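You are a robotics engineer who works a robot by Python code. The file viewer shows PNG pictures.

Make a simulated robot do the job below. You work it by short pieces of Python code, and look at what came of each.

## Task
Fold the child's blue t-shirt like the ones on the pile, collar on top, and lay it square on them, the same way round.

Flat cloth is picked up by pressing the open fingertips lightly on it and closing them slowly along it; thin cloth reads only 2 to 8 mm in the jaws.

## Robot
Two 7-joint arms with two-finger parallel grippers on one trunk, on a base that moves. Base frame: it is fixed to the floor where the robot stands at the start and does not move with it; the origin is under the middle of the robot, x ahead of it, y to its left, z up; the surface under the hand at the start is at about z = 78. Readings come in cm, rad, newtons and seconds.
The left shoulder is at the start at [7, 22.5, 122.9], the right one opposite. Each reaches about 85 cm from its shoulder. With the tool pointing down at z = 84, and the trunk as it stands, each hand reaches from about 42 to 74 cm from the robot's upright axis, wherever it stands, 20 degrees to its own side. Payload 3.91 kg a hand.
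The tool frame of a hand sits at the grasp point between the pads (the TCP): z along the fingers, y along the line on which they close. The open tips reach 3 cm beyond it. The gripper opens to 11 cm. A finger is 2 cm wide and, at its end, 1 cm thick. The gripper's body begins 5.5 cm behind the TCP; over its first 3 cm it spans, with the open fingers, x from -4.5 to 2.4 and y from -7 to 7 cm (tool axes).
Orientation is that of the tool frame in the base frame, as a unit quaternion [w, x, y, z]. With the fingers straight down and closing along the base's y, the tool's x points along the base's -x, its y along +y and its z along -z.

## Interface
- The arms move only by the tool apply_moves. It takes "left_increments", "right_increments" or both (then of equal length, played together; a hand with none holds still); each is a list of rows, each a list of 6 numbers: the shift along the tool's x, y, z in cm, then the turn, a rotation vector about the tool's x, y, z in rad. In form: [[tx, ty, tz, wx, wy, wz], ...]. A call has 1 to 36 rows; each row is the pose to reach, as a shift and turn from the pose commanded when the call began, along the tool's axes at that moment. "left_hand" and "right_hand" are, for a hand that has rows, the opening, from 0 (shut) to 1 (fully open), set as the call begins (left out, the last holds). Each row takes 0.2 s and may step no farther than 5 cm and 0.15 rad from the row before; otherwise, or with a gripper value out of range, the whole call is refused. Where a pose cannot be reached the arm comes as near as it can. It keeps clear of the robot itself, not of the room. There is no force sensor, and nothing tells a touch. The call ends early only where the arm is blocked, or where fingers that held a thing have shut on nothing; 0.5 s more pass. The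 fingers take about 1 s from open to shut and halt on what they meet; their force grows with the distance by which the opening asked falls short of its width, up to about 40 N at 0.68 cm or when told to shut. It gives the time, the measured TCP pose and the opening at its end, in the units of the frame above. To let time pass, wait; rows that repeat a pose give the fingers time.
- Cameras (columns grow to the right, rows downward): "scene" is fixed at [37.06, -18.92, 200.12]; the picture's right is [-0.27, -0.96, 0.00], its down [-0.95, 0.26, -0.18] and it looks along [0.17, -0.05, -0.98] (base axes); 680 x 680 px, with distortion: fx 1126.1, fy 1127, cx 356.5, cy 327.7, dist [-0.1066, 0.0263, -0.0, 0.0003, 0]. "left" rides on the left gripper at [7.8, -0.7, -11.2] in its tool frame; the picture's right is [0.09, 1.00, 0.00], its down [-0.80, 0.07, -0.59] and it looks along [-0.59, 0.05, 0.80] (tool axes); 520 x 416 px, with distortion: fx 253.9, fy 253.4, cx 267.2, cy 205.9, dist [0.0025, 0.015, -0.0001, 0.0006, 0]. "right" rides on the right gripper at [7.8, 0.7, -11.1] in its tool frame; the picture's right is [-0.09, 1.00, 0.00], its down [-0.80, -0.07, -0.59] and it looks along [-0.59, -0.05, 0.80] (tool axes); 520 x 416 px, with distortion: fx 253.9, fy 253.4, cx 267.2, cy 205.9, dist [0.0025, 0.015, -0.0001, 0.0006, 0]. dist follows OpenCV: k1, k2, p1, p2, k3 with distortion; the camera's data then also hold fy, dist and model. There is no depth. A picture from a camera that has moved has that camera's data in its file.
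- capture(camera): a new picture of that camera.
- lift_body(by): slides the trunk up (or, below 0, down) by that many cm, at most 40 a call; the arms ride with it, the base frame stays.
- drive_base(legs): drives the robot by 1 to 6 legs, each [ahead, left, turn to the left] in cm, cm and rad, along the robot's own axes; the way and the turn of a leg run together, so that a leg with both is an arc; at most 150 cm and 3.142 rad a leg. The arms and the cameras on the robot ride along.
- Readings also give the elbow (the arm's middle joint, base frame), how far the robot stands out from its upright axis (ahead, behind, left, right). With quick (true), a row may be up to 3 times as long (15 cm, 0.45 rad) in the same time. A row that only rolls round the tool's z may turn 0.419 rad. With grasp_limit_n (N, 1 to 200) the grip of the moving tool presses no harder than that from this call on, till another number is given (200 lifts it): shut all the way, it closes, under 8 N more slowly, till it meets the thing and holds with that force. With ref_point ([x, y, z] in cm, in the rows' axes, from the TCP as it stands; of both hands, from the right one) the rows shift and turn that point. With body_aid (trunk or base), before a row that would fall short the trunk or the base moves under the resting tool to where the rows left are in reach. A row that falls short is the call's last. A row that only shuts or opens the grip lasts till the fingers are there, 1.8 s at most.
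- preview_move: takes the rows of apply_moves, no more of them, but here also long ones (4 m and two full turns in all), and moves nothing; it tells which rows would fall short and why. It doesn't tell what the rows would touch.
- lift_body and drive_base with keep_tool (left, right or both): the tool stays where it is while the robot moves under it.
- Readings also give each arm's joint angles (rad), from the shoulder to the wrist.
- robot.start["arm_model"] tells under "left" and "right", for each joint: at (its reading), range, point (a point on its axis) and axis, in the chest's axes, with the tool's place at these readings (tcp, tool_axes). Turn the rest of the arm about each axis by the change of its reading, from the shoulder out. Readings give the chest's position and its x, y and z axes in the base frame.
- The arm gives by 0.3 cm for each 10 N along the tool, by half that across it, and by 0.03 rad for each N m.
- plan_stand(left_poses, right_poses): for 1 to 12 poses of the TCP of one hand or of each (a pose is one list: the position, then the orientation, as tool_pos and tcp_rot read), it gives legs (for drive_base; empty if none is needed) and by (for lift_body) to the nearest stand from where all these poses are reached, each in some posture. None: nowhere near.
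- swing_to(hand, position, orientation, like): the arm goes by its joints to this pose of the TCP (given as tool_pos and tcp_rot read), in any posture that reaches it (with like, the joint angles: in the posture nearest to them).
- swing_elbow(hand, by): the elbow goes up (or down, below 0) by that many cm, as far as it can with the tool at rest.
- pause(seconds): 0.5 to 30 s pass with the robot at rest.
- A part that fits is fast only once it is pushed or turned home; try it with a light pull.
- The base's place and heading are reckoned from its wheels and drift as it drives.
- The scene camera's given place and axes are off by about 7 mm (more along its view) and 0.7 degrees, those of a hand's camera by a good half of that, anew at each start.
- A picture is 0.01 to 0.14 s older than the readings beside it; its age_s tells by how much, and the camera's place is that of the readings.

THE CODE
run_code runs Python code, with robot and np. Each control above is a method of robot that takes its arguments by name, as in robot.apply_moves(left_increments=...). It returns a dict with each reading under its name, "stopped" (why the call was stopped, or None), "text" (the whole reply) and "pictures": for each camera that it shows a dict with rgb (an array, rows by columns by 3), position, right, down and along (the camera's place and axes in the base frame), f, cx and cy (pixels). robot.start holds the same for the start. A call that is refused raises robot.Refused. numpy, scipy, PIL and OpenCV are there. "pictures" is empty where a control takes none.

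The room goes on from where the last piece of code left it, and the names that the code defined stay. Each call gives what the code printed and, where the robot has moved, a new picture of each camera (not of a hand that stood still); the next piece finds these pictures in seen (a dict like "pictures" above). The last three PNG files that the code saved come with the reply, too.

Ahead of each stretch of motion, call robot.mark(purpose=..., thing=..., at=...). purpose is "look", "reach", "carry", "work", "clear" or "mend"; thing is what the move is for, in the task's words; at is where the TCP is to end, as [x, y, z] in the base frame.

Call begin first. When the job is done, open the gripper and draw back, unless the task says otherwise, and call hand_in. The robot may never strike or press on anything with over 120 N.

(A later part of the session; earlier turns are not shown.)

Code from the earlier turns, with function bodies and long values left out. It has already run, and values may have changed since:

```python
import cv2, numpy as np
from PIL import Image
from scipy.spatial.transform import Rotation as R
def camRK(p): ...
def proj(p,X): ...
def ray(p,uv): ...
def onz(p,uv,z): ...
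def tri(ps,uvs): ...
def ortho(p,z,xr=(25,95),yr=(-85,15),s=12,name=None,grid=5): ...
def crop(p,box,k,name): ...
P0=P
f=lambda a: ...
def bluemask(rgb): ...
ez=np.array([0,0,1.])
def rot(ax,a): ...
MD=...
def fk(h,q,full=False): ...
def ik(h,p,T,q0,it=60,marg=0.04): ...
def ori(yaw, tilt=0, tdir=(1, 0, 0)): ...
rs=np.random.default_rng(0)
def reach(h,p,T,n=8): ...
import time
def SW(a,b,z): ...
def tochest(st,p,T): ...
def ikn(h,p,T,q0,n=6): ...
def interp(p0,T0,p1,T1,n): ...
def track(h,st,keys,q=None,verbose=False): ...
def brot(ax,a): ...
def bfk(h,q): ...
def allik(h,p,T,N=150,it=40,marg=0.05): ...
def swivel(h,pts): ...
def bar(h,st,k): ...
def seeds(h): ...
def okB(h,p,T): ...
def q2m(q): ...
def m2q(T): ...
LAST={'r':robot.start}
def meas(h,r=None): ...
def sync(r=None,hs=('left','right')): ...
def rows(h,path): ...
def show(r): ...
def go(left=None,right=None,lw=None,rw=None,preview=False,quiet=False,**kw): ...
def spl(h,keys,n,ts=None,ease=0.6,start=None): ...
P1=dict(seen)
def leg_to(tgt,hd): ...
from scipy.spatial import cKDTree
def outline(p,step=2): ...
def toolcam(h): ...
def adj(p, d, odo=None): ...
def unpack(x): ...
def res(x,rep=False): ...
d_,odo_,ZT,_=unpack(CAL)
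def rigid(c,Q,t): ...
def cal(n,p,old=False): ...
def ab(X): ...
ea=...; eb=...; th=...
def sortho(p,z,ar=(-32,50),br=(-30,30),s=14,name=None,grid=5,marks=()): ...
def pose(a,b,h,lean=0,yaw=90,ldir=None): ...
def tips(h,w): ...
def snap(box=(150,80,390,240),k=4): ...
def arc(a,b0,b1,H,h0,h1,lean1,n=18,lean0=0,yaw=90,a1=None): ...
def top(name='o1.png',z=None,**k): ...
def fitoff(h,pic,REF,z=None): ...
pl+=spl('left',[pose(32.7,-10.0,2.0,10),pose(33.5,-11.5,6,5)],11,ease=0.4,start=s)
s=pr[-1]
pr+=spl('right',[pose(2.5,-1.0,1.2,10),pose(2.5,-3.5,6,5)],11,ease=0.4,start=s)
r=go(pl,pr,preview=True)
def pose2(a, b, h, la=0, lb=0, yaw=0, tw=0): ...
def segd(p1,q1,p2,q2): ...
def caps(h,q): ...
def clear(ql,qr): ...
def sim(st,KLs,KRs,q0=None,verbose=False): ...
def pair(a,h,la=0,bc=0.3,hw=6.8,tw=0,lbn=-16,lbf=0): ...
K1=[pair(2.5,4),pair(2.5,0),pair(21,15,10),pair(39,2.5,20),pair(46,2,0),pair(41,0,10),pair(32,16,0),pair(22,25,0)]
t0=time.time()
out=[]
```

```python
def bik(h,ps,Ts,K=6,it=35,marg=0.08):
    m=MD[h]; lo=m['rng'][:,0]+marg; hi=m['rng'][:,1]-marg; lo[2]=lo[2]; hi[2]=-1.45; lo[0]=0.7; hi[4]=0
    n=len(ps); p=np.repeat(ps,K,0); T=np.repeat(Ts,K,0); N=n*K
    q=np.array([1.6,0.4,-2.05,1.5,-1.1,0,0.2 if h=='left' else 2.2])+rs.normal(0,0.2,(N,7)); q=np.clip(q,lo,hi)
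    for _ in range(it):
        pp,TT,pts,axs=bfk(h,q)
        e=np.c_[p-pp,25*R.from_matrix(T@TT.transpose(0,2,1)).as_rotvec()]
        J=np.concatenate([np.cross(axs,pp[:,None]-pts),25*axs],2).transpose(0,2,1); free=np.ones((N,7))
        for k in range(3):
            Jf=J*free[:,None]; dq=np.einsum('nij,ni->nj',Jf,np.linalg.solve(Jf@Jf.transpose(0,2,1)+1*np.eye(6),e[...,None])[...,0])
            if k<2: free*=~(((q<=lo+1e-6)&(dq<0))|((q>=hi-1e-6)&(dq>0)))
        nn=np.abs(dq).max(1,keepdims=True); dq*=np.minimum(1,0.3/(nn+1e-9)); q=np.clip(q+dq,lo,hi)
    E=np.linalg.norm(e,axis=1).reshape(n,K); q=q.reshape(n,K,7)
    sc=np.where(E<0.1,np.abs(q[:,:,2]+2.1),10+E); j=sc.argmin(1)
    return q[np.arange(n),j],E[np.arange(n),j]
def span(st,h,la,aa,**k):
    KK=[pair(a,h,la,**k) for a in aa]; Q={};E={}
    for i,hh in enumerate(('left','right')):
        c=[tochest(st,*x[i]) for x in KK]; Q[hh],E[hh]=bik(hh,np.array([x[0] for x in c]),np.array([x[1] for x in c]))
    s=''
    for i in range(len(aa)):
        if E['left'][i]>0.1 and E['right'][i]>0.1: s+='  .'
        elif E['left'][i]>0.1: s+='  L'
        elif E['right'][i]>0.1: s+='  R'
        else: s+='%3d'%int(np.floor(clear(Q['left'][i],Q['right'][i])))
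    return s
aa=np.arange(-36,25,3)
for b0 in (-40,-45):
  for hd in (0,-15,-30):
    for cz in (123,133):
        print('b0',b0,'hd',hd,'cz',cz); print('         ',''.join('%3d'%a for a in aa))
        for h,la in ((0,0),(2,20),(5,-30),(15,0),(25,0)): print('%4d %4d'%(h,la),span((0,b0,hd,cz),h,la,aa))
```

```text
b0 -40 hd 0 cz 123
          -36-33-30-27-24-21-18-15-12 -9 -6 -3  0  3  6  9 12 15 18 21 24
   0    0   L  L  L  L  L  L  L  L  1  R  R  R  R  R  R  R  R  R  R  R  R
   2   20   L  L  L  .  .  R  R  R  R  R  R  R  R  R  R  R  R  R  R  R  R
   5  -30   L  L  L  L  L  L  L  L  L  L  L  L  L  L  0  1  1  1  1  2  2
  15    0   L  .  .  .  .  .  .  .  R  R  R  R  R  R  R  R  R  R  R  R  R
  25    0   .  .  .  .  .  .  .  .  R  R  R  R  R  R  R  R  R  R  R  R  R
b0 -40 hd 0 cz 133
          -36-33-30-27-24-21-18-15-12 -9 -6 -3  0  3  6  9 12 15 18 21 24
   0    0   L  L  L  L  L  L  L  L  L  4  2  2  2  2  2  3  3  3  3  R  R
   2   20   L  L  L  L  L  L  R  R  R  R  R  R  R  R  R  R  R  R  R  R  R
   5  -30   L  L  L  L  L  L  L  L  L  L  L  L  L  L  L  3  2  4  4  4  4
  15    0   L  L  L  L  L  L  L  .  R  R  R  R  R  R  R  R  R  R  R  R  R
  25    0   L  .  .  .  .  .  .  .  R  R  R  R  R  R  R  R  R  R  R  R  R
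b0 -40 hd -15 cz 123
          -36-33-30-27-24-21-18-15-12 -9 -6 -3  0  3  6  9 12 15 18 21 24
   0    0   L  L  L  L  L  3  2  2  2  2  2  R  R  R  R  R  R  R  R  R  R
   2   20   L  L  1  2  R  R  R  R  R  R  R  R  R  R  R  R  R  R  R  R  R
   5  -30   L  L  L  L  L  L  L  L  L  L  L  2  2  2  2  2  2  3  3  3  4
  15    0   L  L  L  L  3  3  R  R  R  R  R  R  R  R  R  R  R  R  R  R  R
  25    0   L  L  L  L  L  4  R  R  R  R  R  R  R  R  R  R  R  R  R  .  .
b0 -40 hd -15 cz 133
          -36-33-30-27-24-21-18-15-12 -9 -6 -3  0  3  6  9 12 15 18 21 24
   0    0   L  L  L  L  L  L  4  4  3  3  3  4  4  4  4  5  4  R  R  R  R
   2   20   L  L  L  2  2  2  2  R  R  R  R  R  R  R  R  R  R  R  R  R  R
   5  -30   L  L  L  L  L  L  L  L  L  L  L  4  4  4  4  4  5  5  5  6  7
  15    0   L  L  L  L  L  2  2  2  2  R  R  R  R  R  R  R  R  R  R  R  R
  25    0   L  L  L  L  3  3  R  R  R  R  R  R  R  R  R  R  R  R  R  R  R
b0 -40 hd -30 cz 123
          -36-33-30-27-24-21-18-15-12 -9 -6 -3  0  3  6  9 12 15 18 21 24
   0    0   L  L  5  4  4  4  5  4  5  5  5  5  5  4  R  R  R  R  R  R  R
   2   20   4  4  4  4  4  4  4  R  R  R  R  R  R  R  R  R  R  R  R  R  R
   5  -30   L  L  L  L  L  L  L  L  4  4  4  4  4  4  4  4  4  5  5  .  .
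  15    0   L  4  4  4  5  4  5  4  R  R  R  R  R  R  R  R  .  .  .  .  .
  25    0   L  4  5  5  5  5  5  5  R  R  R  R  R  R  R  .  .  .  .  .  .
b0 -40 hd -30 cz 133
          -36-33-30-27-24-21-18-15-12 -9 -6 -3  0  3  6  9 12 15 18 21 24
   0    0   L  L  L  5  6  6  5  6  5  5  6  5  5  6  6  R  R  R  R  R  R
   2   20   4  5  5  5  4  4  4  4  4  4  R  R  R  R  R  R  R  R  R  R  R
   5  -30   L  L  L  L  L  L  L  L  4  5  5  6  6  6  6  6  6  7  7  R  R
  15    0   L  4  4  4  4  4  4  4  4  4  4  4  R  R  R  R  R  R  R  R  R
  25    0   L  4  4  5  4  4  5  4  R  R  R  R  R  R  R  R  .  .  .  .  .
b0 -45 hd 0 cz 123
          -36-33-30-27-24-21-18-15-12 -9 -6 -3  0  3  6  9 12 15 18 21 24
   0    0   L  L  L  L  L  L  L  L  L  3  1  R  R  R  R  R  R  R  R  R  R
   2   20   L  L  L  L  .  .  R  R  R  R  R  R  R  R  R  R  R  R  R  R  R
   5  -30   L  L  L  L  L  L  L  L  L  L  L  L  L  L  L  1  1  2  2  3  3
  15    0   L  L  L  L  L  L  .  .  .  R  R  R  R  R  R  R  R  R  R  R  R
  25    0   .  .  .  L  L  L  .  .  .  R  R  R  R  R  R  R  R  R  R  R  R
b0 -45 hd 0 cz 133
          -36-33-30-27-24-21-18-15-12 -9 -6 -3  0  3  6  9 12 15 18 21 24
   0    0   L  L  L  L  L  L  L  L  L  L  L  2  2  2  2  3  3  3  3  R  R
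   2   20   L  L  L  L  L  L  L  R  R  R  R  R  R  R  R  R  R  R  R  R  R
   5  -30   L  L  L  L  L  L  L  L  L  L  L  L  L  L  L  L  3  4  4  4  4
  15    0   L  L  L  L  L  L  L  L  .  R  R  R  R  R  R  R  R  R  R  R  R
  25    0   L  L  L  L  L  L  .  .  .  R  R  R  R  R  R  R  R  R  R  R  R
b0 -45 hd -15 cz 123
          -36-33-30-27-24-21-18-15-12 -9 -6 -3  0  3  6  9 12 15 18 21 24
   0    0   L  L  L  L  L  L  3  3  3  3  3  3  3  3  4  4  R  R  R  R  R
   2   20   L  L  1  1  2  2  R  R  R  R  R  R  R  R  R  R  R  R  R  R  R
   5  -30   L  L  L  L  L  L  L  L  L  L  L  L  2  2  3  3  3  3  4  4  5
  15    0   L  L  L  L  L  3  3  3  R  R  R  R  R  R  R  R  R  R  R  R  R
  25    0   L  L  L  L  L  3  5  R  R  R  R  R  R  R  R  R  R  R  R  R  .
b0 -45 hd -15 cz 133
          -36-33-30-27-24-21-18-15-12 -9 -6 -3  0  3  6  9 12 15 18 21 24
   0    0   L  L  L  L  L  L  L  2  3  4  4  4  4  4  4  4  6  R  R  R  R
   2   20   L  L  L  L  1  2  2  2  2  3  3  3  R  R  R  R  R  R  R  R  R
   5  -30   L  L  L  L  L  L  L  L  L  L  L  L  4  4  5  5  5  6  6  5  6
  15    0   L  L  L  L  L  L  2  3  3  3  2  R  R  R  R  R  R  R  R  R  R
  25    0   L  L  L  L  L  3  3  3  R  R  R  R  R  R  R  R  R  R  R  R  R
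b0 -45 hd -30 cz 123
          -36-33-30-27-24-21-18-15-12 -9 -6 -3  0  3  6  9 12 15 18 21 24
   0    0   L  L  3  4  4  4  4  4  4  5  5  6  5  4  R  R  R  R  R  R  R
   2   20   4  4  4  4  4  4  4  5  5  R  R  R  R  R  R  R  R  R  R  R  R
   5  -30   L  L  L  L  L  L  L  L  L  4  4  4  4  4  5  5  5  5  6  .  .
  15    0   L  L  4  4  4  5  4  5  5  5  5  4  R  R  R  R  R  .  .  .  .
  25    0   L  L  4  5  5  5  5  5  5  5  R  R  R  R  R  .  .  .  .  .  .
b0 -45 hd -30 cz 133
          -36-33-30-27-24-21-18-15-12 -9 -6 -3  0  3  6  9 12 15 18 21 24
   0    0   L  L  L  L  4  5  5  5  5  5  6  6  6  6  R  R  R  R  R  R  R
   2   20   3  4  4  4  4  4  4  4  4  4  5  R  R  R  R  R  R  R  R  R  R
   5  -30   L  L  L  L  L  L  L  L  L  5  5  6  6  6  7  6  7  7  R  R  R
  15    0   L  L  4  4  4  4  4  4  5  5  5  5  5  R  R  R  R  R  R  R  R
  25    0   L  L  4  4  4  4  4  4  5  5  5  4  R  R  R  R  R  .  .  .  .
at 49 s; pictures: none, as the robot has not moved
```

```python
aa=np.arange(-33,19,3)
for hd,cz,b0,lbn in ((-30,133,-45,0),(-30,133,-45,-6),(-30,137,-45,-4),(-38,133,-45,-4),(-38,137,-44,-4),(-30,133,-42,-4)):
    print('b0',b0,'hd',hd,'cz',cz,'lbn',lbn); print('         ',''.join('%3d'%a for a in aa))
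    for h,la in ((0,-7),(0,0),(1,12),(13,0),(25,-15),(6,-20)): print('%4d %4d'%(h,la),span((0,b0,hd,cz),h,la,aa,hw=7.5,lbn=lbn))
Lc=cal('left',P1['left'],True); print(ab(onz(Lc,[(209,40),(227,42),(228,56)],0)))
```

```text
b0 -45 hd -30 cz 133 lbn 0
          -33-30-27-24-21-18-15-12 -9 -6 -3  0  3  6  9 12 15 18
   0   -7   L  L  L  L  L  0  1  0  1  0  1  1  R  R  R  R  R  R
   0    0   L  L  L -2 -1  0  0  0  1  1  1  R  R  R  R  R  R  R
   1   12   L -2 -1 -1 -1 -1  0  0  0  R  R  R  R  R  R  R  R  R
  13    0   L -2 -1 -1  0  0  0  0  0  1  0  R  R  R  R  R  R  R
  25  -15   L  L  L  L  0 -1  0  0  0  0  0  1  1  1  R  R  .  .
   6  -20   L  L  L  L  L  L -1  1  1  1  1  2  2  1  R  R  R  R
b0 -45 hd -30 cz 133 lbn -6
          -33-30-27-24-21-18-15-12 -9 -6 -3  0  3  6  9 12 15 18
   0   -7   L  L  L  L  L  2  2  3  3  2  3  4  3  R  R  R  R  R
   0    0   L  L  L  1  2  2  2  2  3  3  3  4  R  R  R  R  R  R
   1   12   L  1  1  1  2  2  2  2  2  2  R  R  R  R  R  R  R  R
  13    0   L  0  1  2  2  2  2  2  3  3  3  2  R  R  R  R  R  R
  25  -15   L  L  L  L  2  2  2  2  2  2  2  2  2  3  R  R  .  .
   6  -20   L  L  L  L  L  L  2  3  3  3  4  4  4  4  4  R  R  R
b0 -45 hd -30 cz 137 lbn -4
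          -33-30-27-24-21-18-15-12 -9 -6 -3  0  3  6  9 12 15 18
   0   -7   L  L  L  L  L  0  2  2  2  2  2  3  R  R  R  R  R  R
   0    0   L  L  L  L  0  1  2  2  2  2  3  R  R  R  R  R  R  R
   1   12   L  L  0  1  1  1  1  1  2  3  R  R  R  R  R  R  R  R
  13    0   L  L  1  1  1  2  1  2  2  2  2  R  R  R  R  R  R  R
  25  -15   L  L  L  L  1  1  1  2  1  2  2  2  2  2  R  R  R  .
   6  -20   L  L  L  L  L  L  L  2  3  2  3  3  3  3  4  R  R  R
b0 -45 hd -38 cz 133 lbn -4
          -33-30-27-24-21-18-15-12 -9 -6 -3  0  3  6  9 12 15 18
   0   -7   L  L  L  2  2  2  2  3  3  3  4  R  R  R  R  R  R  R
   0    0   L  L  2  2  2  2  3  3  3  4  R  R  R  R  R  R  R  R
   1   12   1  1  2  2  2  2  2  3  R  R  R  R  R  R  R  R  R  R
  13    0   1  2  2  2  2  2  3  3  3  2  R  R  R  R  R  R  R  R
  25  -15   L  L  L  1  1  2  2  2  3  2  2  2  R  .  .  .  .  .
   6  -20   L  L  L  L  L  3  3  3  3  4  4  4  3  R  R  R  R  R
b0 -44 hd -38 cz 137 lbn -4
          -33-30-27-24-21-18-15-12 -9 -6 -3  0  3  6  9 12 15 18
   0   -7   L  L  L  L  2  3  3  3  3  3  5  R  R  R  R  R  R  R
   0    0   L  L  0  2  2  3  3  3  3  5  R  R  R  R  R  R  R  R
   1   12   0  2  2  2  2  2  3  4  R  R  R  R  R  R  R  R  R  R
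  13    0   1  1  2  2  2  2  2  3  3  2  R  R  R  R  R  R  R  R
  25  -15   L  L  1  1  2  2  2  2  2  3  3  2  R  R  .  .  .  .
   6  -20   L  L  L  L  L  3  2  3  3  3  4  4  4  R  R  R  R  R
b0 -42 hd -30 cz 133 lbn -4
          -33-30-27-24-21-18-15-12 -9 -6 -3  0  3  6  9 12 15 18
   0   -7   L  L  L  L  1  2  2  2  2  2  2  3  3  4  R  R  R  R
   0    0   L  L -1  1  1  1  2  2  2  2  3  2  R  R  R  R  R  R
   1   12  -1  1  1  1  1  1  1  1  1  1  R  R  R  R  R  R  R  R
  13    0   L  1  1  1  1  1  1  2  2  2  3  2  R  R  R  R  R  R
  25  -15   L  L  L  1  1  1  1  1  1  1  1  1  1  1  R  R  .  .
   6  -20   L  L  L  L  L  1  2  2  2  2  2  3  2  3  3  3  R  R
[[ 63.93289407 -20.60096537]
 [ 63.10852637 -26.54741868]
 [ 67.05852741 -27.42419216]]
at 49 s; pictures: none, as the robot has not moved
```

```python
aa=np.arange(-30,22,3)
for hd,cz,b0,lbn in ((-20,133,-45,-8),(-20,137,-44,-8),(-15,135,-44,-8),(-20,135,-42,-8),(-22,135,-44,-10)):
    print('b0',b0,'hd',hd,'cz',cz,'lbn',lbn); print('         ',''.join('%3d'%a for a in aa))
    for h,la in ((0,-7),(0,0),(1,12),(13,0),(25,-15),(6,-20)): print('%4d %4d'%(h,la),span((0,b0,hd,cz),h,la,aa,hw=7.5,lbn=lbn))
st=(40,-44,-20,135)
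for k in (pair(41,0,12,hw=7.5,lbn=-8),pair(45,1.5,-8,hw=7.5,lbn=-8),pair(42,25,-15,hw=7.5,lbn=-8),pair(24,0,-7,hw=7.5,lbn=-8)):
    for i,hh in enumerate(('left','right')):
        p,T=tochest(st,*k[i]); q,e=bik(hh,p[None],T[None],K=20); print(hh,q.round(2),e.round(2))
```

```text
b0 -45 hd -20 cz 133 lbn -8
          -30-27-24-21-18-15-12 -9 -6 -3  0  3  6  9 12 15 18 21
   0   -7   L  L  L  L  L  L  3  2  3  3  3  3  4  3  R  R  R  R
   0    0   L  L  L  L  1  2  2  2  2  3  3  3  3  R  R  R  R  R
   1   12   L  L  0  1  1  1  1  2  2  2  2  R  R  R  R  R  R  R
  13    0   L  L  L  1  1  2  2  2  2  2  3  2  2  R  R  R  R  R
  25  -15   L  L  L  L  L  2  2  2  2  2  2  1  1  R  R  R  R  R
   6  -20   L  L  L  L  L  L  L  3  3  3  3  3  3  3  4  4  R  R
b0 -44 hd -20 cz 137 lbn -8
          -30-27-24-21-18-15-12 -9 -6 -3  0  3  6  9 12 15 18 21
   0   -7   L  L  L  L  L  L  1  2  2  3  3  4  3  4  R  R  R  R
   0    0   L  L  L  L  L  2  3  2  3  3  3  3  4  R  R  R  R  R
   1   12   L  L  L  1  1  1  1  2  2  2  2  R  R  R  R  R  R  R
  13    0   L  L  L  1  2  2  2  2  3  3  3  3  2  R  R  R  R  R
  25  -15   L  L  L  L  L  2  2  2  2  2  2  2  2  2  2  R  R  R
   6  -20   L  L  L  L  L  L  L  1  3  3  3  4  4  4  4  5  R  R
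b0 -44 hd -15 cz 135 lbn -8
          -30-27-24-21-18-15-12 -9 -6 -3  0  3  6  9 12 15 18 21
   0   -7   L  L  L  L  L  L  L  1  2  2  3  3  3  3  2  R  R  R
   0    0   L  L  L  L  L  L  2  2  2  2  2  3  3  3  R  R  R  R
   1   12   L  L  L  0  0  1  1  2  1  2  2  2  R  R  R  R  R  R
  13    0   L  L  L  L  1  1  1  2  2  2  1  1  2  2  R  R  R  R
  25  -15   L  L  L  L  L  L  1  2  1  1  0  R  R  R  R  R  R  R
   6  -20   L  L  L  L  L  L  L  L  2  3  2  3  3  4  4  4  4  R
b0 -42 hd -20 cz 135 lbn -8
          -30-27-24-21-18-15-12 -9 -6 -3  0  3  6  9 12 15 18 21
   0   -7   L  L  L  L  L  2  3  2  3  2  3  3  3  4  5  R  R  R
   0    0   L  L  L  L  2  2  2  3  2  3  3  3  3  R  R  R  R  R
   1   12   L  L  1  1  1  2  2  2  2  2  2  R  R  R  R  R  R  R
  13    0   L  L  1  1  1  1  1  2  2  2  2  2  2  R  R  R  R  R
  25  -15   L  L  L  L  1  1  2  2  2  1  1  R  R  R  R  R  R  R
   6  -20   L  L  L  L  L  L  L  3  3  3  4  3  3  4  4  4  4  R
b0 -44 hd -22 cz 135 lbn -10
          -30-27-24-21-18-15-12 -9 -6 -3  0  3  6  9 12 15 18 21
   0   -7   L  L  L  L  L  2  3  3  4  4  4  4  5  5  R  R  R  R
   0    0   L  L  L  L  2  3  3  4  3  3  4  3  5  R  R  R  R  R
   1   12   L  L  2  2  2  2  3  3  3  3  3  R  R  R  R  R  R  R
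  13    0   L  L  2  2  2  3  3  3  3  3  3  4  R  R  R  R  R  R
  25  -15   L  L  L  L  2  2  3  2  3  3  2  2  2  2  2  R  R  R
   6  -20   L  L  L  L  L  L  L  3  4  3  4  4  4  5  5  5  R  R
left [[ 1.27  0.62 -2.11  1.34 -0.64  0.01 -0.47]] [0.]
right [[ 0.78 -0.32 -1.62  0.87 -1.23 -0.94  2.31]] [0.]
left [[ 1.3   0.47 -2.08  1.26 -1.03 -0.1  -0.38]] [0.]
right [[ 1.17 -0.26 -2.1   1.21 -0.86 -0.29  2.7 ]] [0.]
left [[ 1.9   0.4  -2.16  1.59 -1.39  0.27 -0.13]] [0.]
right [[ 1.46  0.07 -1.58  1.79 -1.29 -0.19  2.92]] [0.]
left [[ 1.17 -0.32 -2.49  0.38 -0.96  0.47 -0.2 ]] [0.89]
right [[ 1.23  0.32 -2.1   1.51 -0.72 -0.3   2.35]] [0.]
at 49 s; pictures: none, as the robot has not moved
```

```python
def bik(h,ps,Ts,K=6,it=35,marg=0.08,down=False):
    m=MD[h]; lo=m['rng'][:,0]+marg; hi=m['rng'][:,1]-marg
    if down: hi[0]=1.0; hi[5]=-0.6; q0=np.array([0.35,-0.1,-0.8,1.4,0,-1.6,0.7])
    else: hi[2]=-1.45; lo[0]=0.7; hi[4]=0; q0=np.array([1.6,0.4,-2.05,1.5,-1.1,0,0.2 if h=='left' else 2.2])
    n=len(ps); p=np.repeat(ps,K,0); T=np.repeat(Ts,K,0); N=n*K
    q=np.clip(q0+rs.normal(0,0.2,(N,7)),lo,hi)
    for _ in range(it):
        pp,TT,pts,axs=bfk(h,q)
        e=np.c_[p-pp,25*R.from_matrix(T@TT.transpose(0,2,1)).as_rotvec()]
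        J=np.concatenate([np.cross(axs,pp[:,None]-pts),25*axs],2).transpose(0,2,1); free=np.ones((N,7))
        for k in range(3):
            Jf=J*free[:,None]; dq=np.einsum('nij,ni->nj',Jf,np.linalg.solve(Jf@Jf.transpose(0,2,1)+1*np.eye(6),e[...,None])[...,0])
            if k<2: free*=~(((q<=lo+1e-6)&(dq<0))|((q>=hi-1e-6)&(dq>0)))
        nn=np.abs(dq).max(1,keepdims=True); dq*=np.minimum(1,0.3/(nn+1e-9)); q=np.clip(q+dq,lo,hi)
    E=np.linalg.norm(e,axis=1).reshape(n,K); q=q.reshape(n,K,7)
    sc=np.where(E<0.1,np.abs(q[:,:,4]) if down else np.abs(q[:,:,2]+2.1),10+E); j=sc.argmin(1)
    return q[np.arange(n),j],E[np.arange(n),j]
def span(st,h,la,aa,down=False,**k):
    KK=[pair(a,h,la,**k) for a in aa]; Q={};E={}
    for i,hh in enumerate(('left','right')):
        c=[tochest(st,*x[i]) for x in KK]; Q[hh],E[hh]=bik(hh,np.array([x[0] for x in c]),np.array([x[1] for x in c]),down=down and hh=='right')
    s=''
    for i in range(len(aa)):
        if E['left'][i]>0.1 and E['right'][i]>0.1: s+='  .'
        elif E['left'][i]>0.1: s+='  L'
        elif E['right'][i]>0.1: s+='  R'
        else: s+='%3d'%int(np.floor(clear(Q['left'][i],Q['right'][i])))
    return s
for hd,cz,b0,lbn in ((-20,135,-43,-4),(-20,128,-43,-4),(-10,135,-42,-4),(-30,135,-43,-4),(-20,140,-41,-4)):
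    print('b0',b0,'hd',hd,'cz',cz,'lbn',lbn); print('         ',''.join('%3d'%a for a in aa))
    for h,la in ((0,-7),(0,0),(1,12),(13,0),(25,0),(25,-15),(6,-20)): print('%4d %4d'%(h,la),span((0,b0,hd,cz),h,la,aa,down=True,hw=7.5,lbn=lbn))
```

```text
b0 -43 hd -20 cz 135 lbn -4
          -30-27-24-21-18-15-12 -9 -6 -3  0  3  6  9 12 15 18 21
   0   -7   L  L  L  L  L  6  6  6  6  6  6  6  6  6  6  R  R  R
   0    0   L  L  L  L  6  6  6  6  6  6  6  6  6  6  R  R  R  R
   1   12   L  L  6  6  6  6  6  6  6  6  6  6  6  R  R  R  R  R
  13    0   L  L  6  6  6  6  6  6  6  6  6  6  6  6  R  R  R  R
  25    0   .  .  R  R  R  R  R  R  R  R  R  R  R  R  R  R  R  R
  25  -15   .  .  .  .  .  R  R  R  R  R  R  R  R  R  R  R  R  R
   6  -20   L  L  L  L  L  L  L  6  6  6  6  6  6  6  6  6  R  R
b0 -43 hd -20 cz 128 lbn -4
          -30-27-24-21-18-15-12 -9 -6 -3  0  3  6  9 12 15 18 21
   0   -7   L  L  L  L  6  6  6  6  6  6  6  6  6  6  6  R  R  R
   0    0   L  L  L  6  6  6  6  6  6  6  6  6  6  6  R  R  R  R
   1   12   L  6  6  6  6  6  6  6  6  6  6  6  6  R  R  R  R  R
  13    0   .  .  R  R  R  R  R  R  R  R  R  R  R  6  R  R  R  R
  25    0   .  .  R  R  R  R  R  R  R  R  R  R  R  R  R  R  R  .
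  25  -15   .  .  .  .  .  R  R  R  R  R  R  R  R  R  R  R  R  .
   6  -20   L  L  L  L  L  L  6  6  6  6  6  6  6  R  R  4  R  R
b0 -42 hd -10 cz 135 lbn -4
          -30-27-24-21-18-15-12 -9 -6 -3  0  3  6  9 12 15 18 21
   0   -7   L  L  L  L  L  L  L  L  6  6  6  6  6  6  6  6  R  R
   0    0   L  L  L  L  L  L  6  6  6  6  6  6  6  6  6  6  R  R
   1   12   L  L  L  L  6  6  6  6  6  6  6  6  6  6  R  R  R  R
  13    0   L  L  L  L  6  6  6  6  6  6  6  6  6  6  6  6  R  R
  25    0   .  .  .  .  R  R  R  R  R  R  R  R  R  R  R  R  R  R
  25  -15   .  .  .  .  .  .  .  R  R  R  R  R  R  R  6  6  R  R
   6  -20   L  L  L  L  L  L  L  L  L  6  6  6  6  6  6  6  6  6
b0 -43 hd -30 cz 135 lbn -4
          -30-27-24-21-18-15-12 -9 -6 -3  0  3  6  9 12 15 18 21
   0   -7   L  L  L  6  6  6  6  6  6  6  6  6  6  R  R  R  R  R
   0    0   L  L  6  6  6  6  6  6  6  6  6  6  R  R  R  R  R  R
   1   12   6  6  6  6  6  6  6  6  6  6  6  R  R  R  R  R  R  R
  13    0   6  6  6  6  6  6  6  6  6  6  6  6  R  R  R  R  R  R
  25    0   R  R  R  R  R  R  R  R  R  R  R  R  R  R  R  .  .  .
  25  -15   .  .  R  R  R  R  R  R  R  R  R  R  R  R  R  .  .  .
   6  -20   L  L  L  L  .  R  R  6  6  6  6  6  6  6  R  R  R  R
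b0 -41 hd -20 cz 140 lbn -4
          -30-27-24-21-18-15-12 -9 -6 -3  0  3  6  9 12 15 18 21
   0   -7   L  L  L  L  L  L  6  6  6  6  6  6  6  6  6  R  R  R
   0    0   L  L  L  L  L  6  6  6  6  6  6  6  6  6  R  R  R  R
   1   12   L  L  L  6  6  6  6  6  6  6  6  6  R  R  R  R  R  R
  13    0   L  L  L  6  6  6  6  6  6  6  6  6  6  6  6  R  R  R
  25    0   .  .  R  R  R  R  R  R  R  R  R  R  R  R  R  R  R  R
  25  -15   .  .  .  .  R  R  R  6  6  6  6  6  6  6  6  R  R  R
   6  -20   L  L  L  L  L  L  L  6  6  6  6  6  6  6  6  6  6  R
at 49 s; pictures: none, as the robot has not moved
```

```python
robot.mark(purpose="reach",thing="hem of the blue t-shirt",at=SW(2,0,ZT+10).tolist())
r=robot.lift_body(by=12.0); sync(r)
lg=leg_to(SW(12.5,-44.6,0),th+np.radians(-19)); print(lg)
r=robot.drive_base(legs=[lg]); sync(r); print(r['text'])
print(ab(meas('left')[0]),ab(meas('right')[0]),ab(np.array(r['chest position'])))
P5=None
```

```text
[-3.19776334004576, -6.3193545495075485, -0.3407446527288872]
clock: 52.5
left_tool_pos: [51.57, -31.33, 99.37]
left_tcp_rot: [-0.022, -0.527, 0.849, 0.036]
left_grip_width: 6.99
left_joint angles: [1.595, 0.78, -1.977, 2.293, -1.271, -0.162, -1.676]
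left_elbow: [63.6, -7.3, 134.7]
right_tool_pos: [45.02, -62.72, 99.46]
right_tcp_rot: [-0.024, -0.526, 0.849, 0.037]
right_grip_width: 4.37
right_joint angles: [1.641, 0.74, -1.977, 2.044, -1.248, -0.035, 1.286]
right_elbow: [27.8, -82.9, 135.8]
trunk travel left (down, up): [-84.4, 9.6]
robot x, y, heading: [18.65, -32.32, -0.453]
stands out: [45.0, 26.0, 50.0, 48.0]
chest position: [19.13, -32.45, 134.93]
chest axes: [[0.8999, -0.4361, -0.0046], [0.4361, 0.8999, -0.0023], [0.0051, 0.0, 1.0]]
[[ 17.62452326 -11.87623915]] [[-14.34262059 -14.39344278]] [[ 12.4004975  -43.91243047]]
at 52 s; pictures: scene, right, left
```

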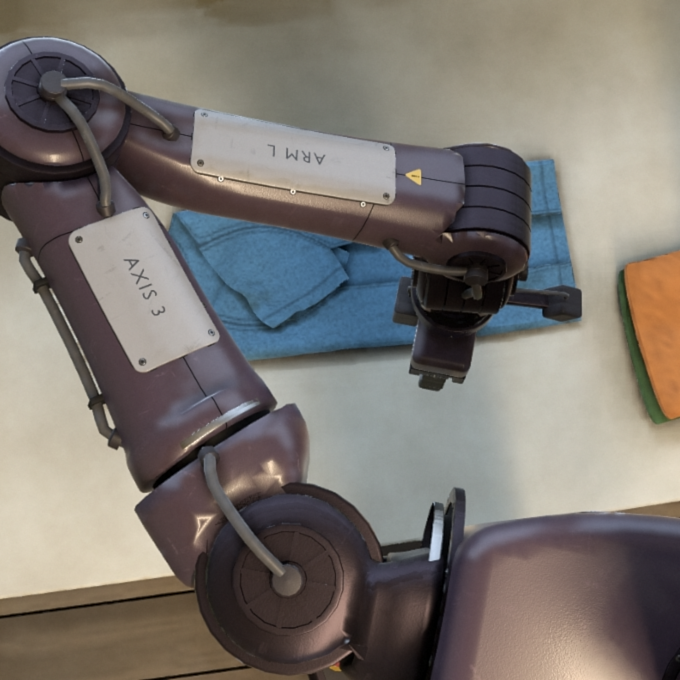

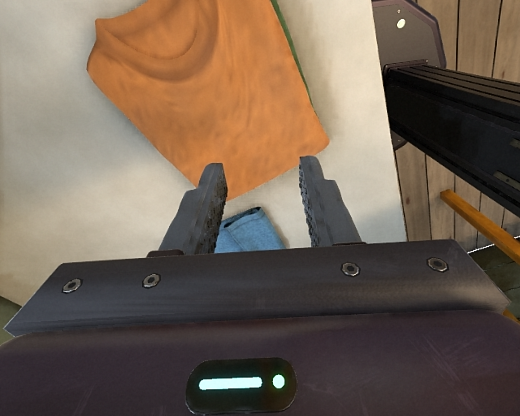

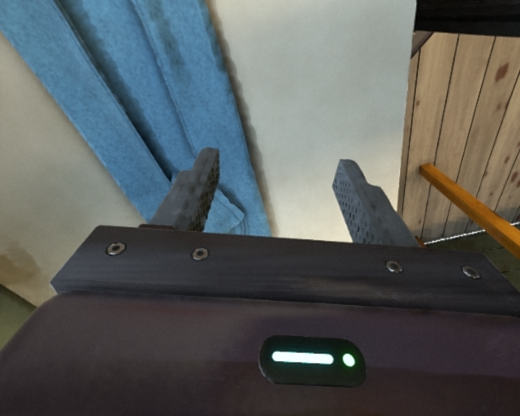

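```python
P5=dict(seen)
kl,kr=pair(2.0,3.0,-7,bc=0.15,hw=7.5,lbn=-8)
pl=spl('left',[kl],20,ease=0.5); 
pr=spl('right',[pose2(-3,-9.5,9,-4,-6,18),kr],20,ease=0.5)
r=go(pl,pr,preview=True)
if 'every row is in reach' in r['text']:
    robot.mark(purpose="reach",thing="hem of the blue t-shirt",at=pl[-1][0].tolist())
    go(pl,pr,lw=4.4,rw=4.4); print(LAST['r']['chest position'])
```

```text
every row is in reach
t 57.7 stopped None
  left [ 68.81 -49.84  84.56] err [-0.1  -0.17  0.12] [-0.002 -0.004  0.001] w 4.41 [1.2, 0.02, -1.82, 0.75, -1.23, -0.14, -0.47]
  right [ 53.45 -47.91  84.44] err [-0.17 -0.2   0.03] [0.003 0.    0.001] w 4.37 [1.13, 0.3, -1.88, 1.58, -0.92, -0.45, 2.41]
[18.98, -32.74, 134.96]
at 58 s; pictures: scene, right, left
```

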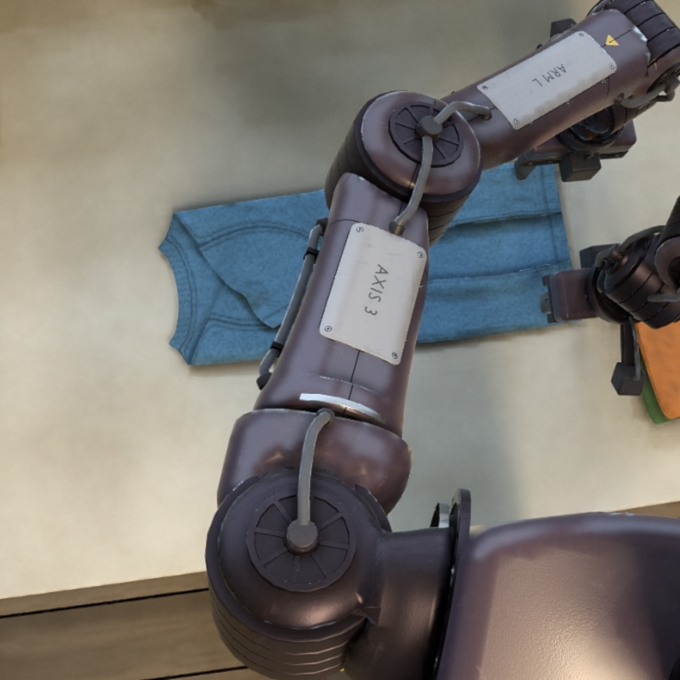

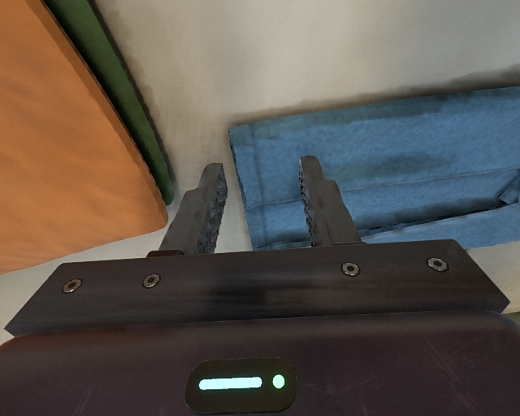

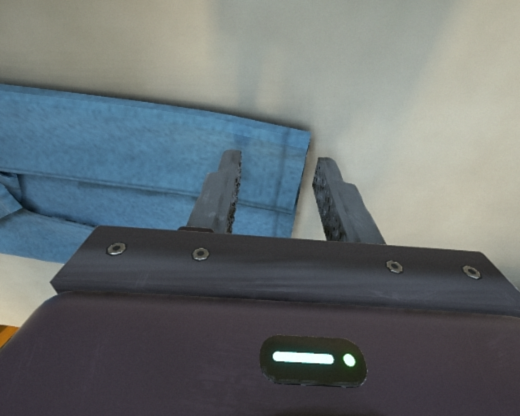

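```python
P6=dict(seen)
ZS=ZT+0.15
REF=np.vstack([ab(onz(cal('scene',P[ 'scene']),outline(P['scene'],1),ZS)) for P in (P5,P6)])
def fit3(views,REF,z):
    B=np.vstack([ab(onz(cal(h,pic),outline(pic,1),z)) for h,pic in views]); t=cKDTree(REF); x=np.zeros(3); c=B.mean(0)
    for it in range(14):
        Bm=(B-c)@rot((0,0,1),x[2])[:2,:2].T+c+x[:2]
        dd,j=t.query(Bm); k=dd<(1.2 if it<7 else 0.45); nb=t.query(REF[j],12)[1]; Aa=REF[nb]-REF[nb].mean(1,keepdims=True); nn=np.linalg.svd(Aa)[2][:,1]
        e=((REF[j]-Bm)*nn).sum(1); J=np.c_[nn,(nn*np.c_[-(Bm-c)[:,1],(Bm-c)[:,0]]).sum(1)]
        x+=np.linalg.lstsq(J[k],e[k],rcond=None)[0]
    return x,c,k.sum(),e[k].std()
for v in ([('left',P6['left'])],[('right',P6['right'])],[('left',P6['left']),('right',P6['right'])]): print(fit3(v,REF,ZS))
a=sortho(cal('left',P6['left']),ZS,ar=(-6,14),br=(-2,14),s=30,marks=REF[::3],grid=2)
b=sortho(cal('right',P6['right']),ZS,ar=(-6,14),br=(-14,2),s=30,marks=REF[::3],grid=2)
Image.fromarray(np.hstack([a,b])).save('o1.png')
sortho(cal('right',P5['right']),81.6,ar=(-32,2),br=(-26,2),s=28,grid=2,name='o2.png')
sortho(cal('right',P0['right'],True),81.6,ar=(-32,2),br=(-26,2),s=28,grid=2,name='o3.png')
```

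```text
(array([ 0.23283825, -0.39057345, -0.00146374]), array([17.92620771, -5.55958434]), np.int64(24), np.float64(0.009954912492598757))
(array([-0.13570697,  0.32057988, -0.00357856]), array([20.38491   ,  7.70172001]), np.int64(19), np.float64(0.01408711833224801))
numpy/_core/_methods.py:222: RuntimeWarning: Degrees of freedom <= 0 for slice
  ret = _var(a, axis=axis, dtype=dtype, out=out, ddof=ddof,
numpy/_core/_methods.py:180: RuntimeWarning: invalid value encountered in divide
  arrmean = um.true_divide(arrmean, div, out=arrmean,
numpy/_core/_methods.py:214: RuntimeWarning: invalid value encountered in scalar divide
  ret = ret.dtype.type(ret / rcount)
(array([-17.07656154, -30.40023905,  -2.13000124]), array([19.13573061,  0.96412183]), np.int64(0), np.float64(nan))
at 58 s; pictures: o1.png, o2.png, o3.png
```

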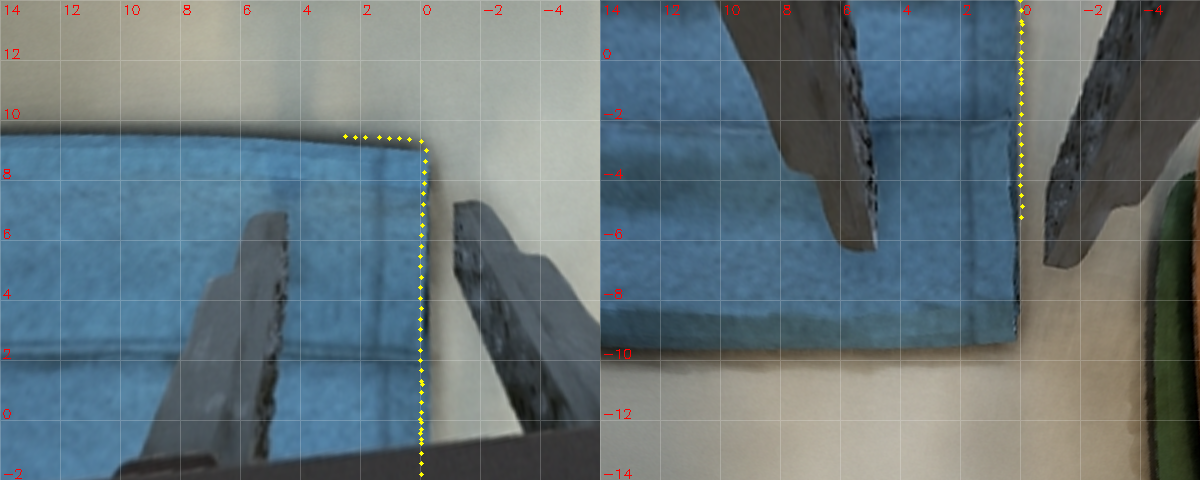

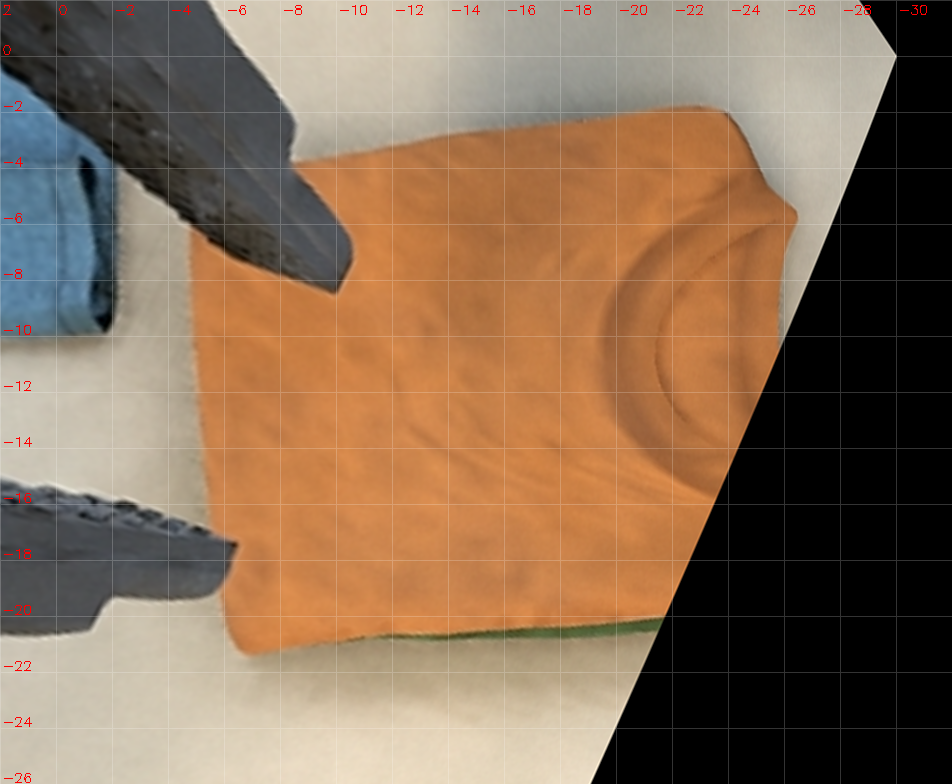

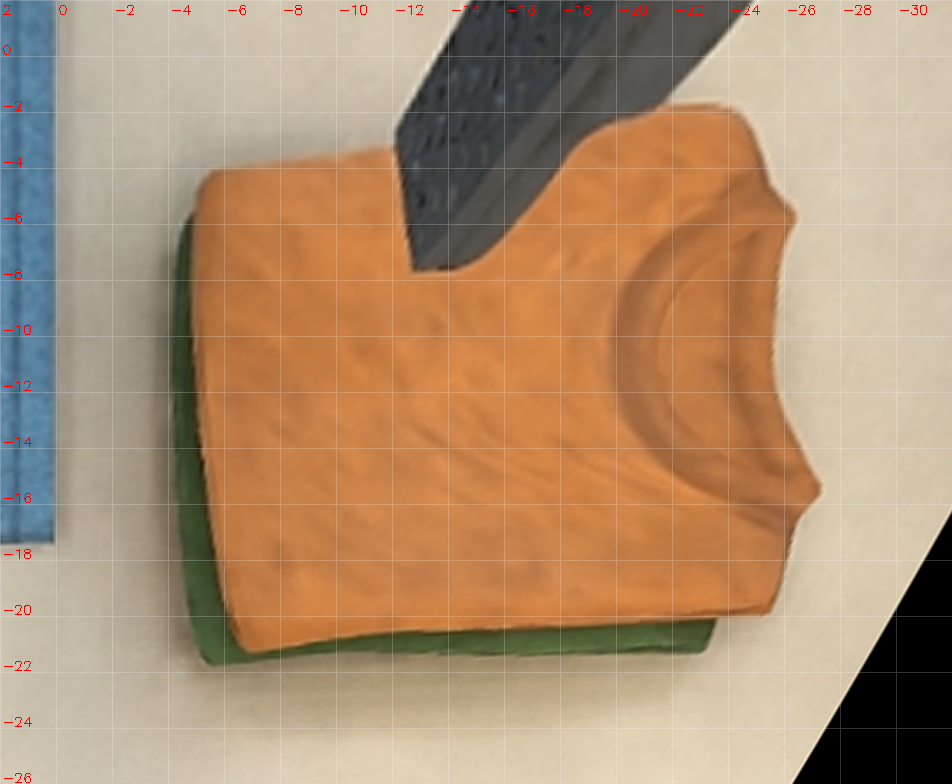

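```python
AF,AN,BF,BN=1.75,2.0,7.5,-7.5
pl=spl('left',[pose2(AF,BF,-0.35,-7,0,180)],7); pr=spl('right',[pose2(AN,BN,-0.35,-7,-8,0)],7)
robot.mark(purpose="reach",thing="hem of the blue t-shirt",at=pl[-1][0].tolist())
go(pl,pr); snap()
```

```text
t 59.6 stopped None
  left [ 68.64 -50.09  81.53] err [-0.09 -0.19  0.44] [-0.006 -0.004  0.001] w 4.37 [1.13, -0.07, -1.86, 0.56, -1.16, -0.1, -0.55]
  right [ 53.33 -47.87  81.42] err [-0.14 -0.18  0.36] [-0.003 -0.003  0.003] w 4.37 [1.08, 0.27, -1.91, 1.48, -0.85, -0.46, 2.34]
at 60 s; pictures: scene, right, left, hands.png
```

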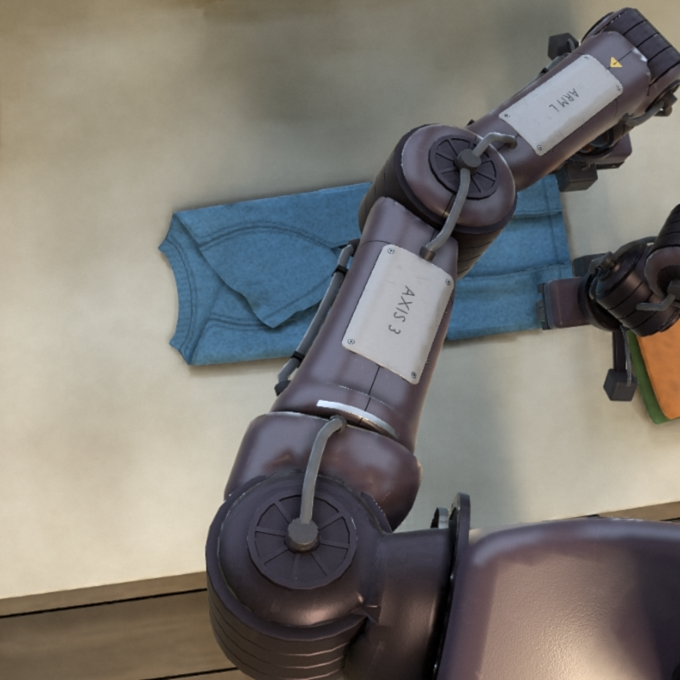

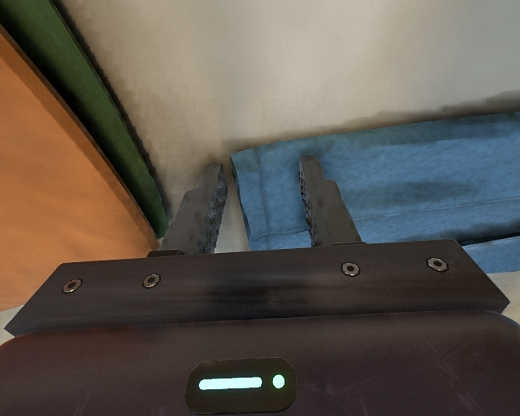

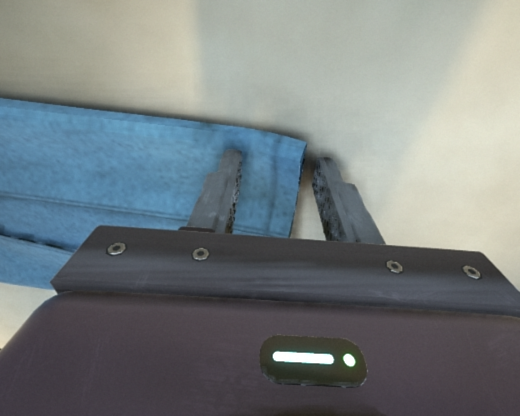

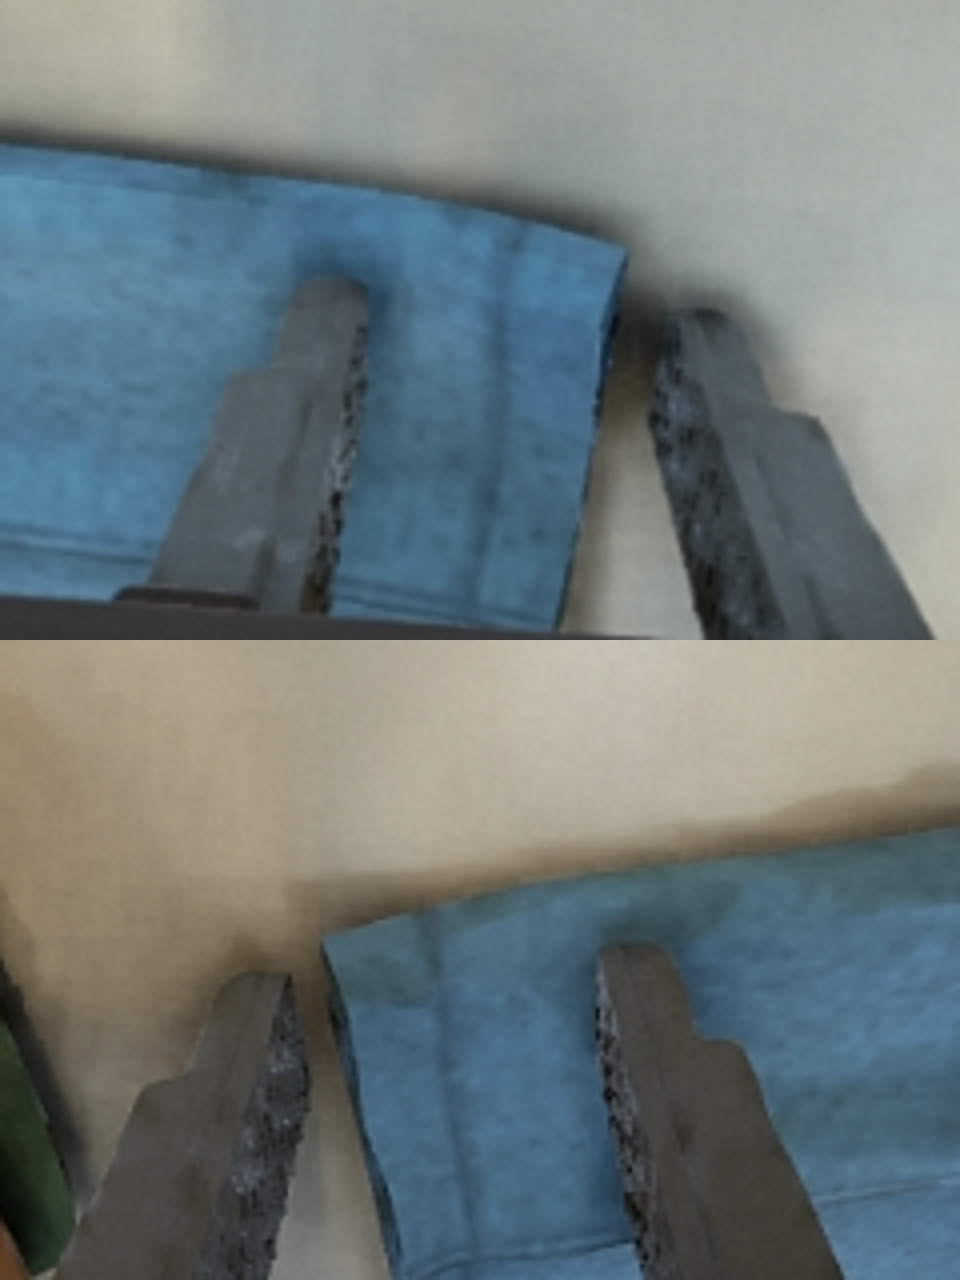

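```python
def tip(h):
    p,T=meas(h); t=p+3*T[:,2]; return np.r_[ab(t)[0],t[2]-ZT]
robot.mark(purpose="reach",thing="hem of the blue t-shirt",at=pose2(AF+1.7,BF,-0.2,-7,0,180)[0].tolist())
for w in (3.4,2.5,1.7,0):
    s=2.2-max(w,0.9)/2; hl=tip('left')[2]-0.3; hr=tip('right')[2]-0.27; n=2 if w else 3
    r=go([pose2(AF+s,BF,hl,-6.5,0,180)]*n,[pose2(AN+s,BN,hr,-6.5,-8,0)]*n,lw=w,rw=w,quiet=True)
    print(w,r['left_grip_width'],r['right_grip_width'],tip('left').round(2),tip('right').round(2))
snap()
```

```text
3.4 3.38 3.38 [1.76 7.46 0.03] [ 2.06 -7.63 -0.08]
2.5 2.39 2.43 [ 2.45  7.41 -0.01] [ 2.77 -7.7  -0.11]
1.7 1.75 1.75 [2.88 7.42 0.02] [ 3.24 -7.63 -0.13]
0 0.8 0.8 [3.33 7.41 0.09] [ 3.76 -7.59 -0.07]
at 64 s; pictures: scene, right, left, hands.png
```

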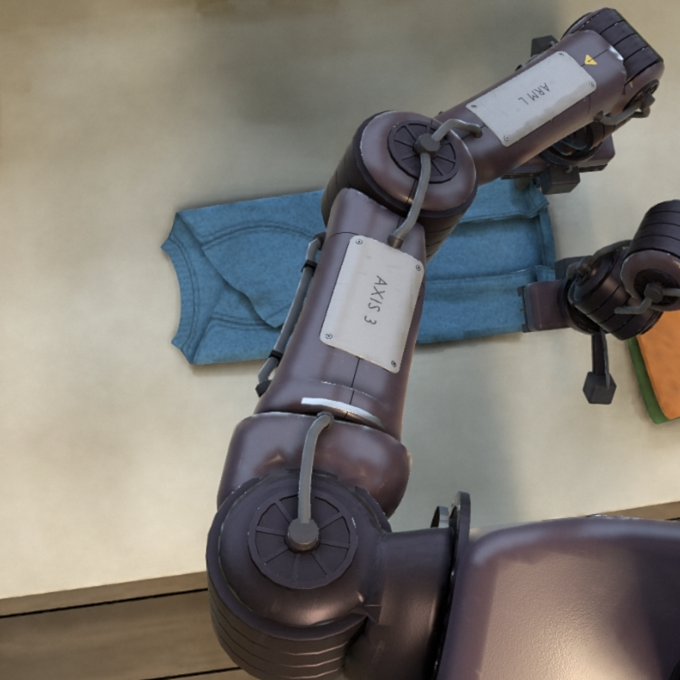

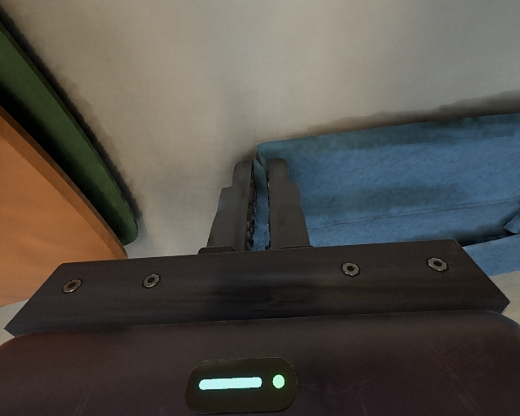

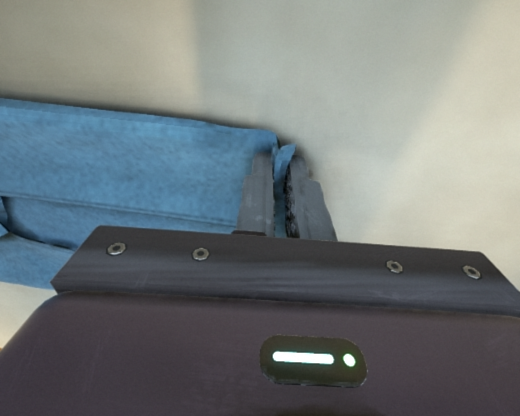

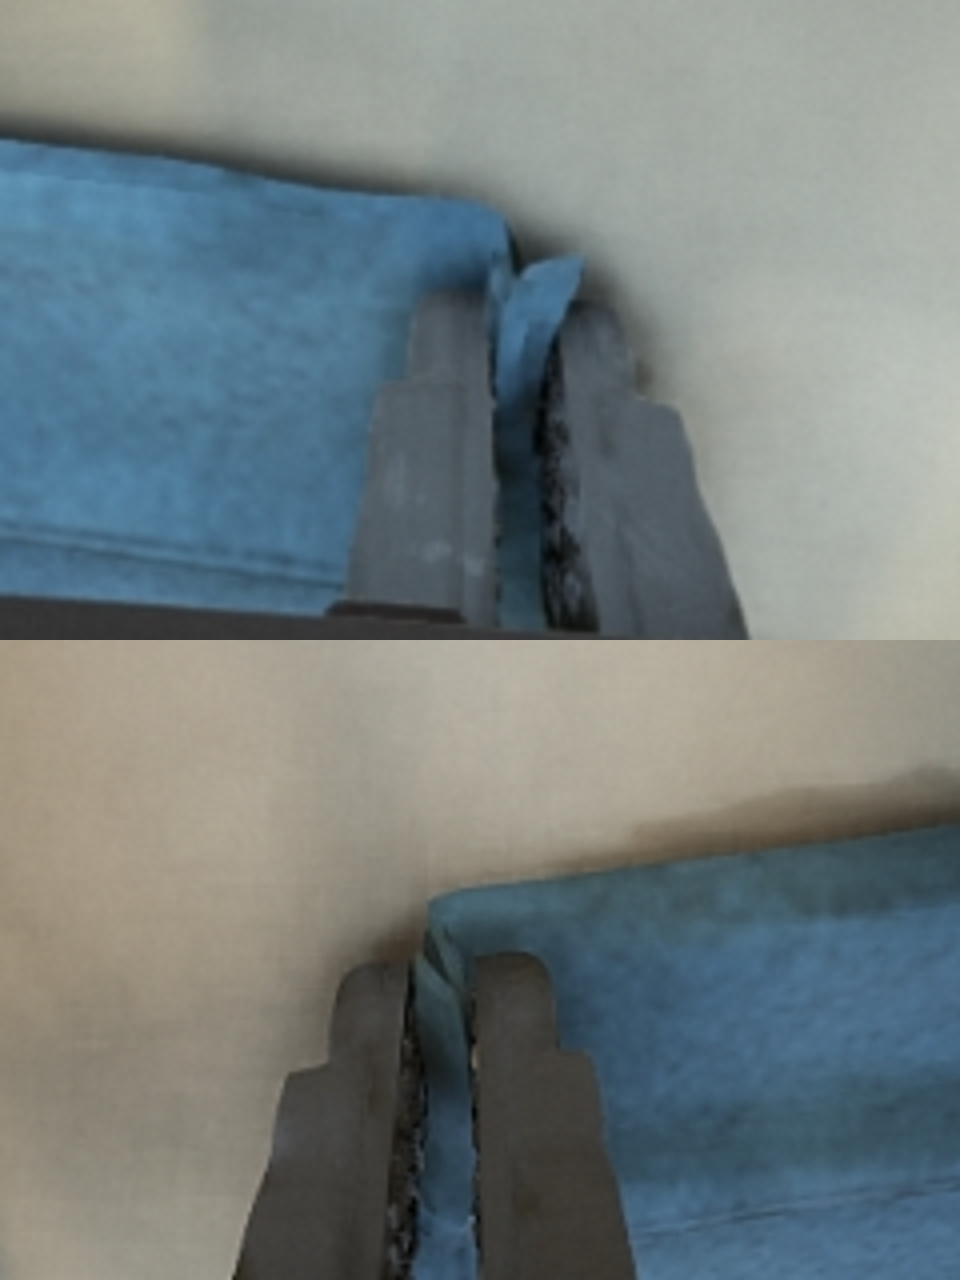

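```python
BF,BN=7.5,-7.55
def two(a,h,la,db=0,da=0): return pose2(a+da,BF+db,h,la,0,180),pose2(a+0.1,BN+db,h,la,-8,0)
KK=[two(4.3,3.5,-5,da=-0.2),two(6.3,8,-3),two(9.3,11.5,0)]
pl=spl('left',[k[0] for k in KK],9,ease=0.5); pr=spl('right',[k[1] for k in KK],9,ease=0.5)
r=go(pl,pr,preview=True)
if 'every row is in reach' in r['text']:
    robot.mark(purpose="work",thing="fold the hem of the blue t-shirt up to the shoulders",at=two(39,2.6,10)[0][0].tolist())
    go(pl,pr); snap()
    print(LAST['r']['robot x, y, heading'],ab(np.r_[LAST['r']['robot x, y, heading'][:2],0]))
```

```text
every row is in reach
t 66.7 stopped None
  left [ 69.61 -42.23  93.01] err [-0.12 -0.19  0.05] [ 0.006 -0.    -0.001] w 0.49 [1.33, 0.5, -1.71, 1.41, -1.28, -0.18, -0.35]
  right [ 54.24 -40.05  93.  ] err [-0.16 -0.07  0.07] [-0.001  0.001 -0.003] w 0.49 [1.22, 0.0, -1.74, 1.57, -1.35, -0.49, 2.8]
[18.63, -32.34, -0.453] [[ 12.4462148  -44.42234216]]
at 67 s; pictures: scene, right, left, hands.png
```

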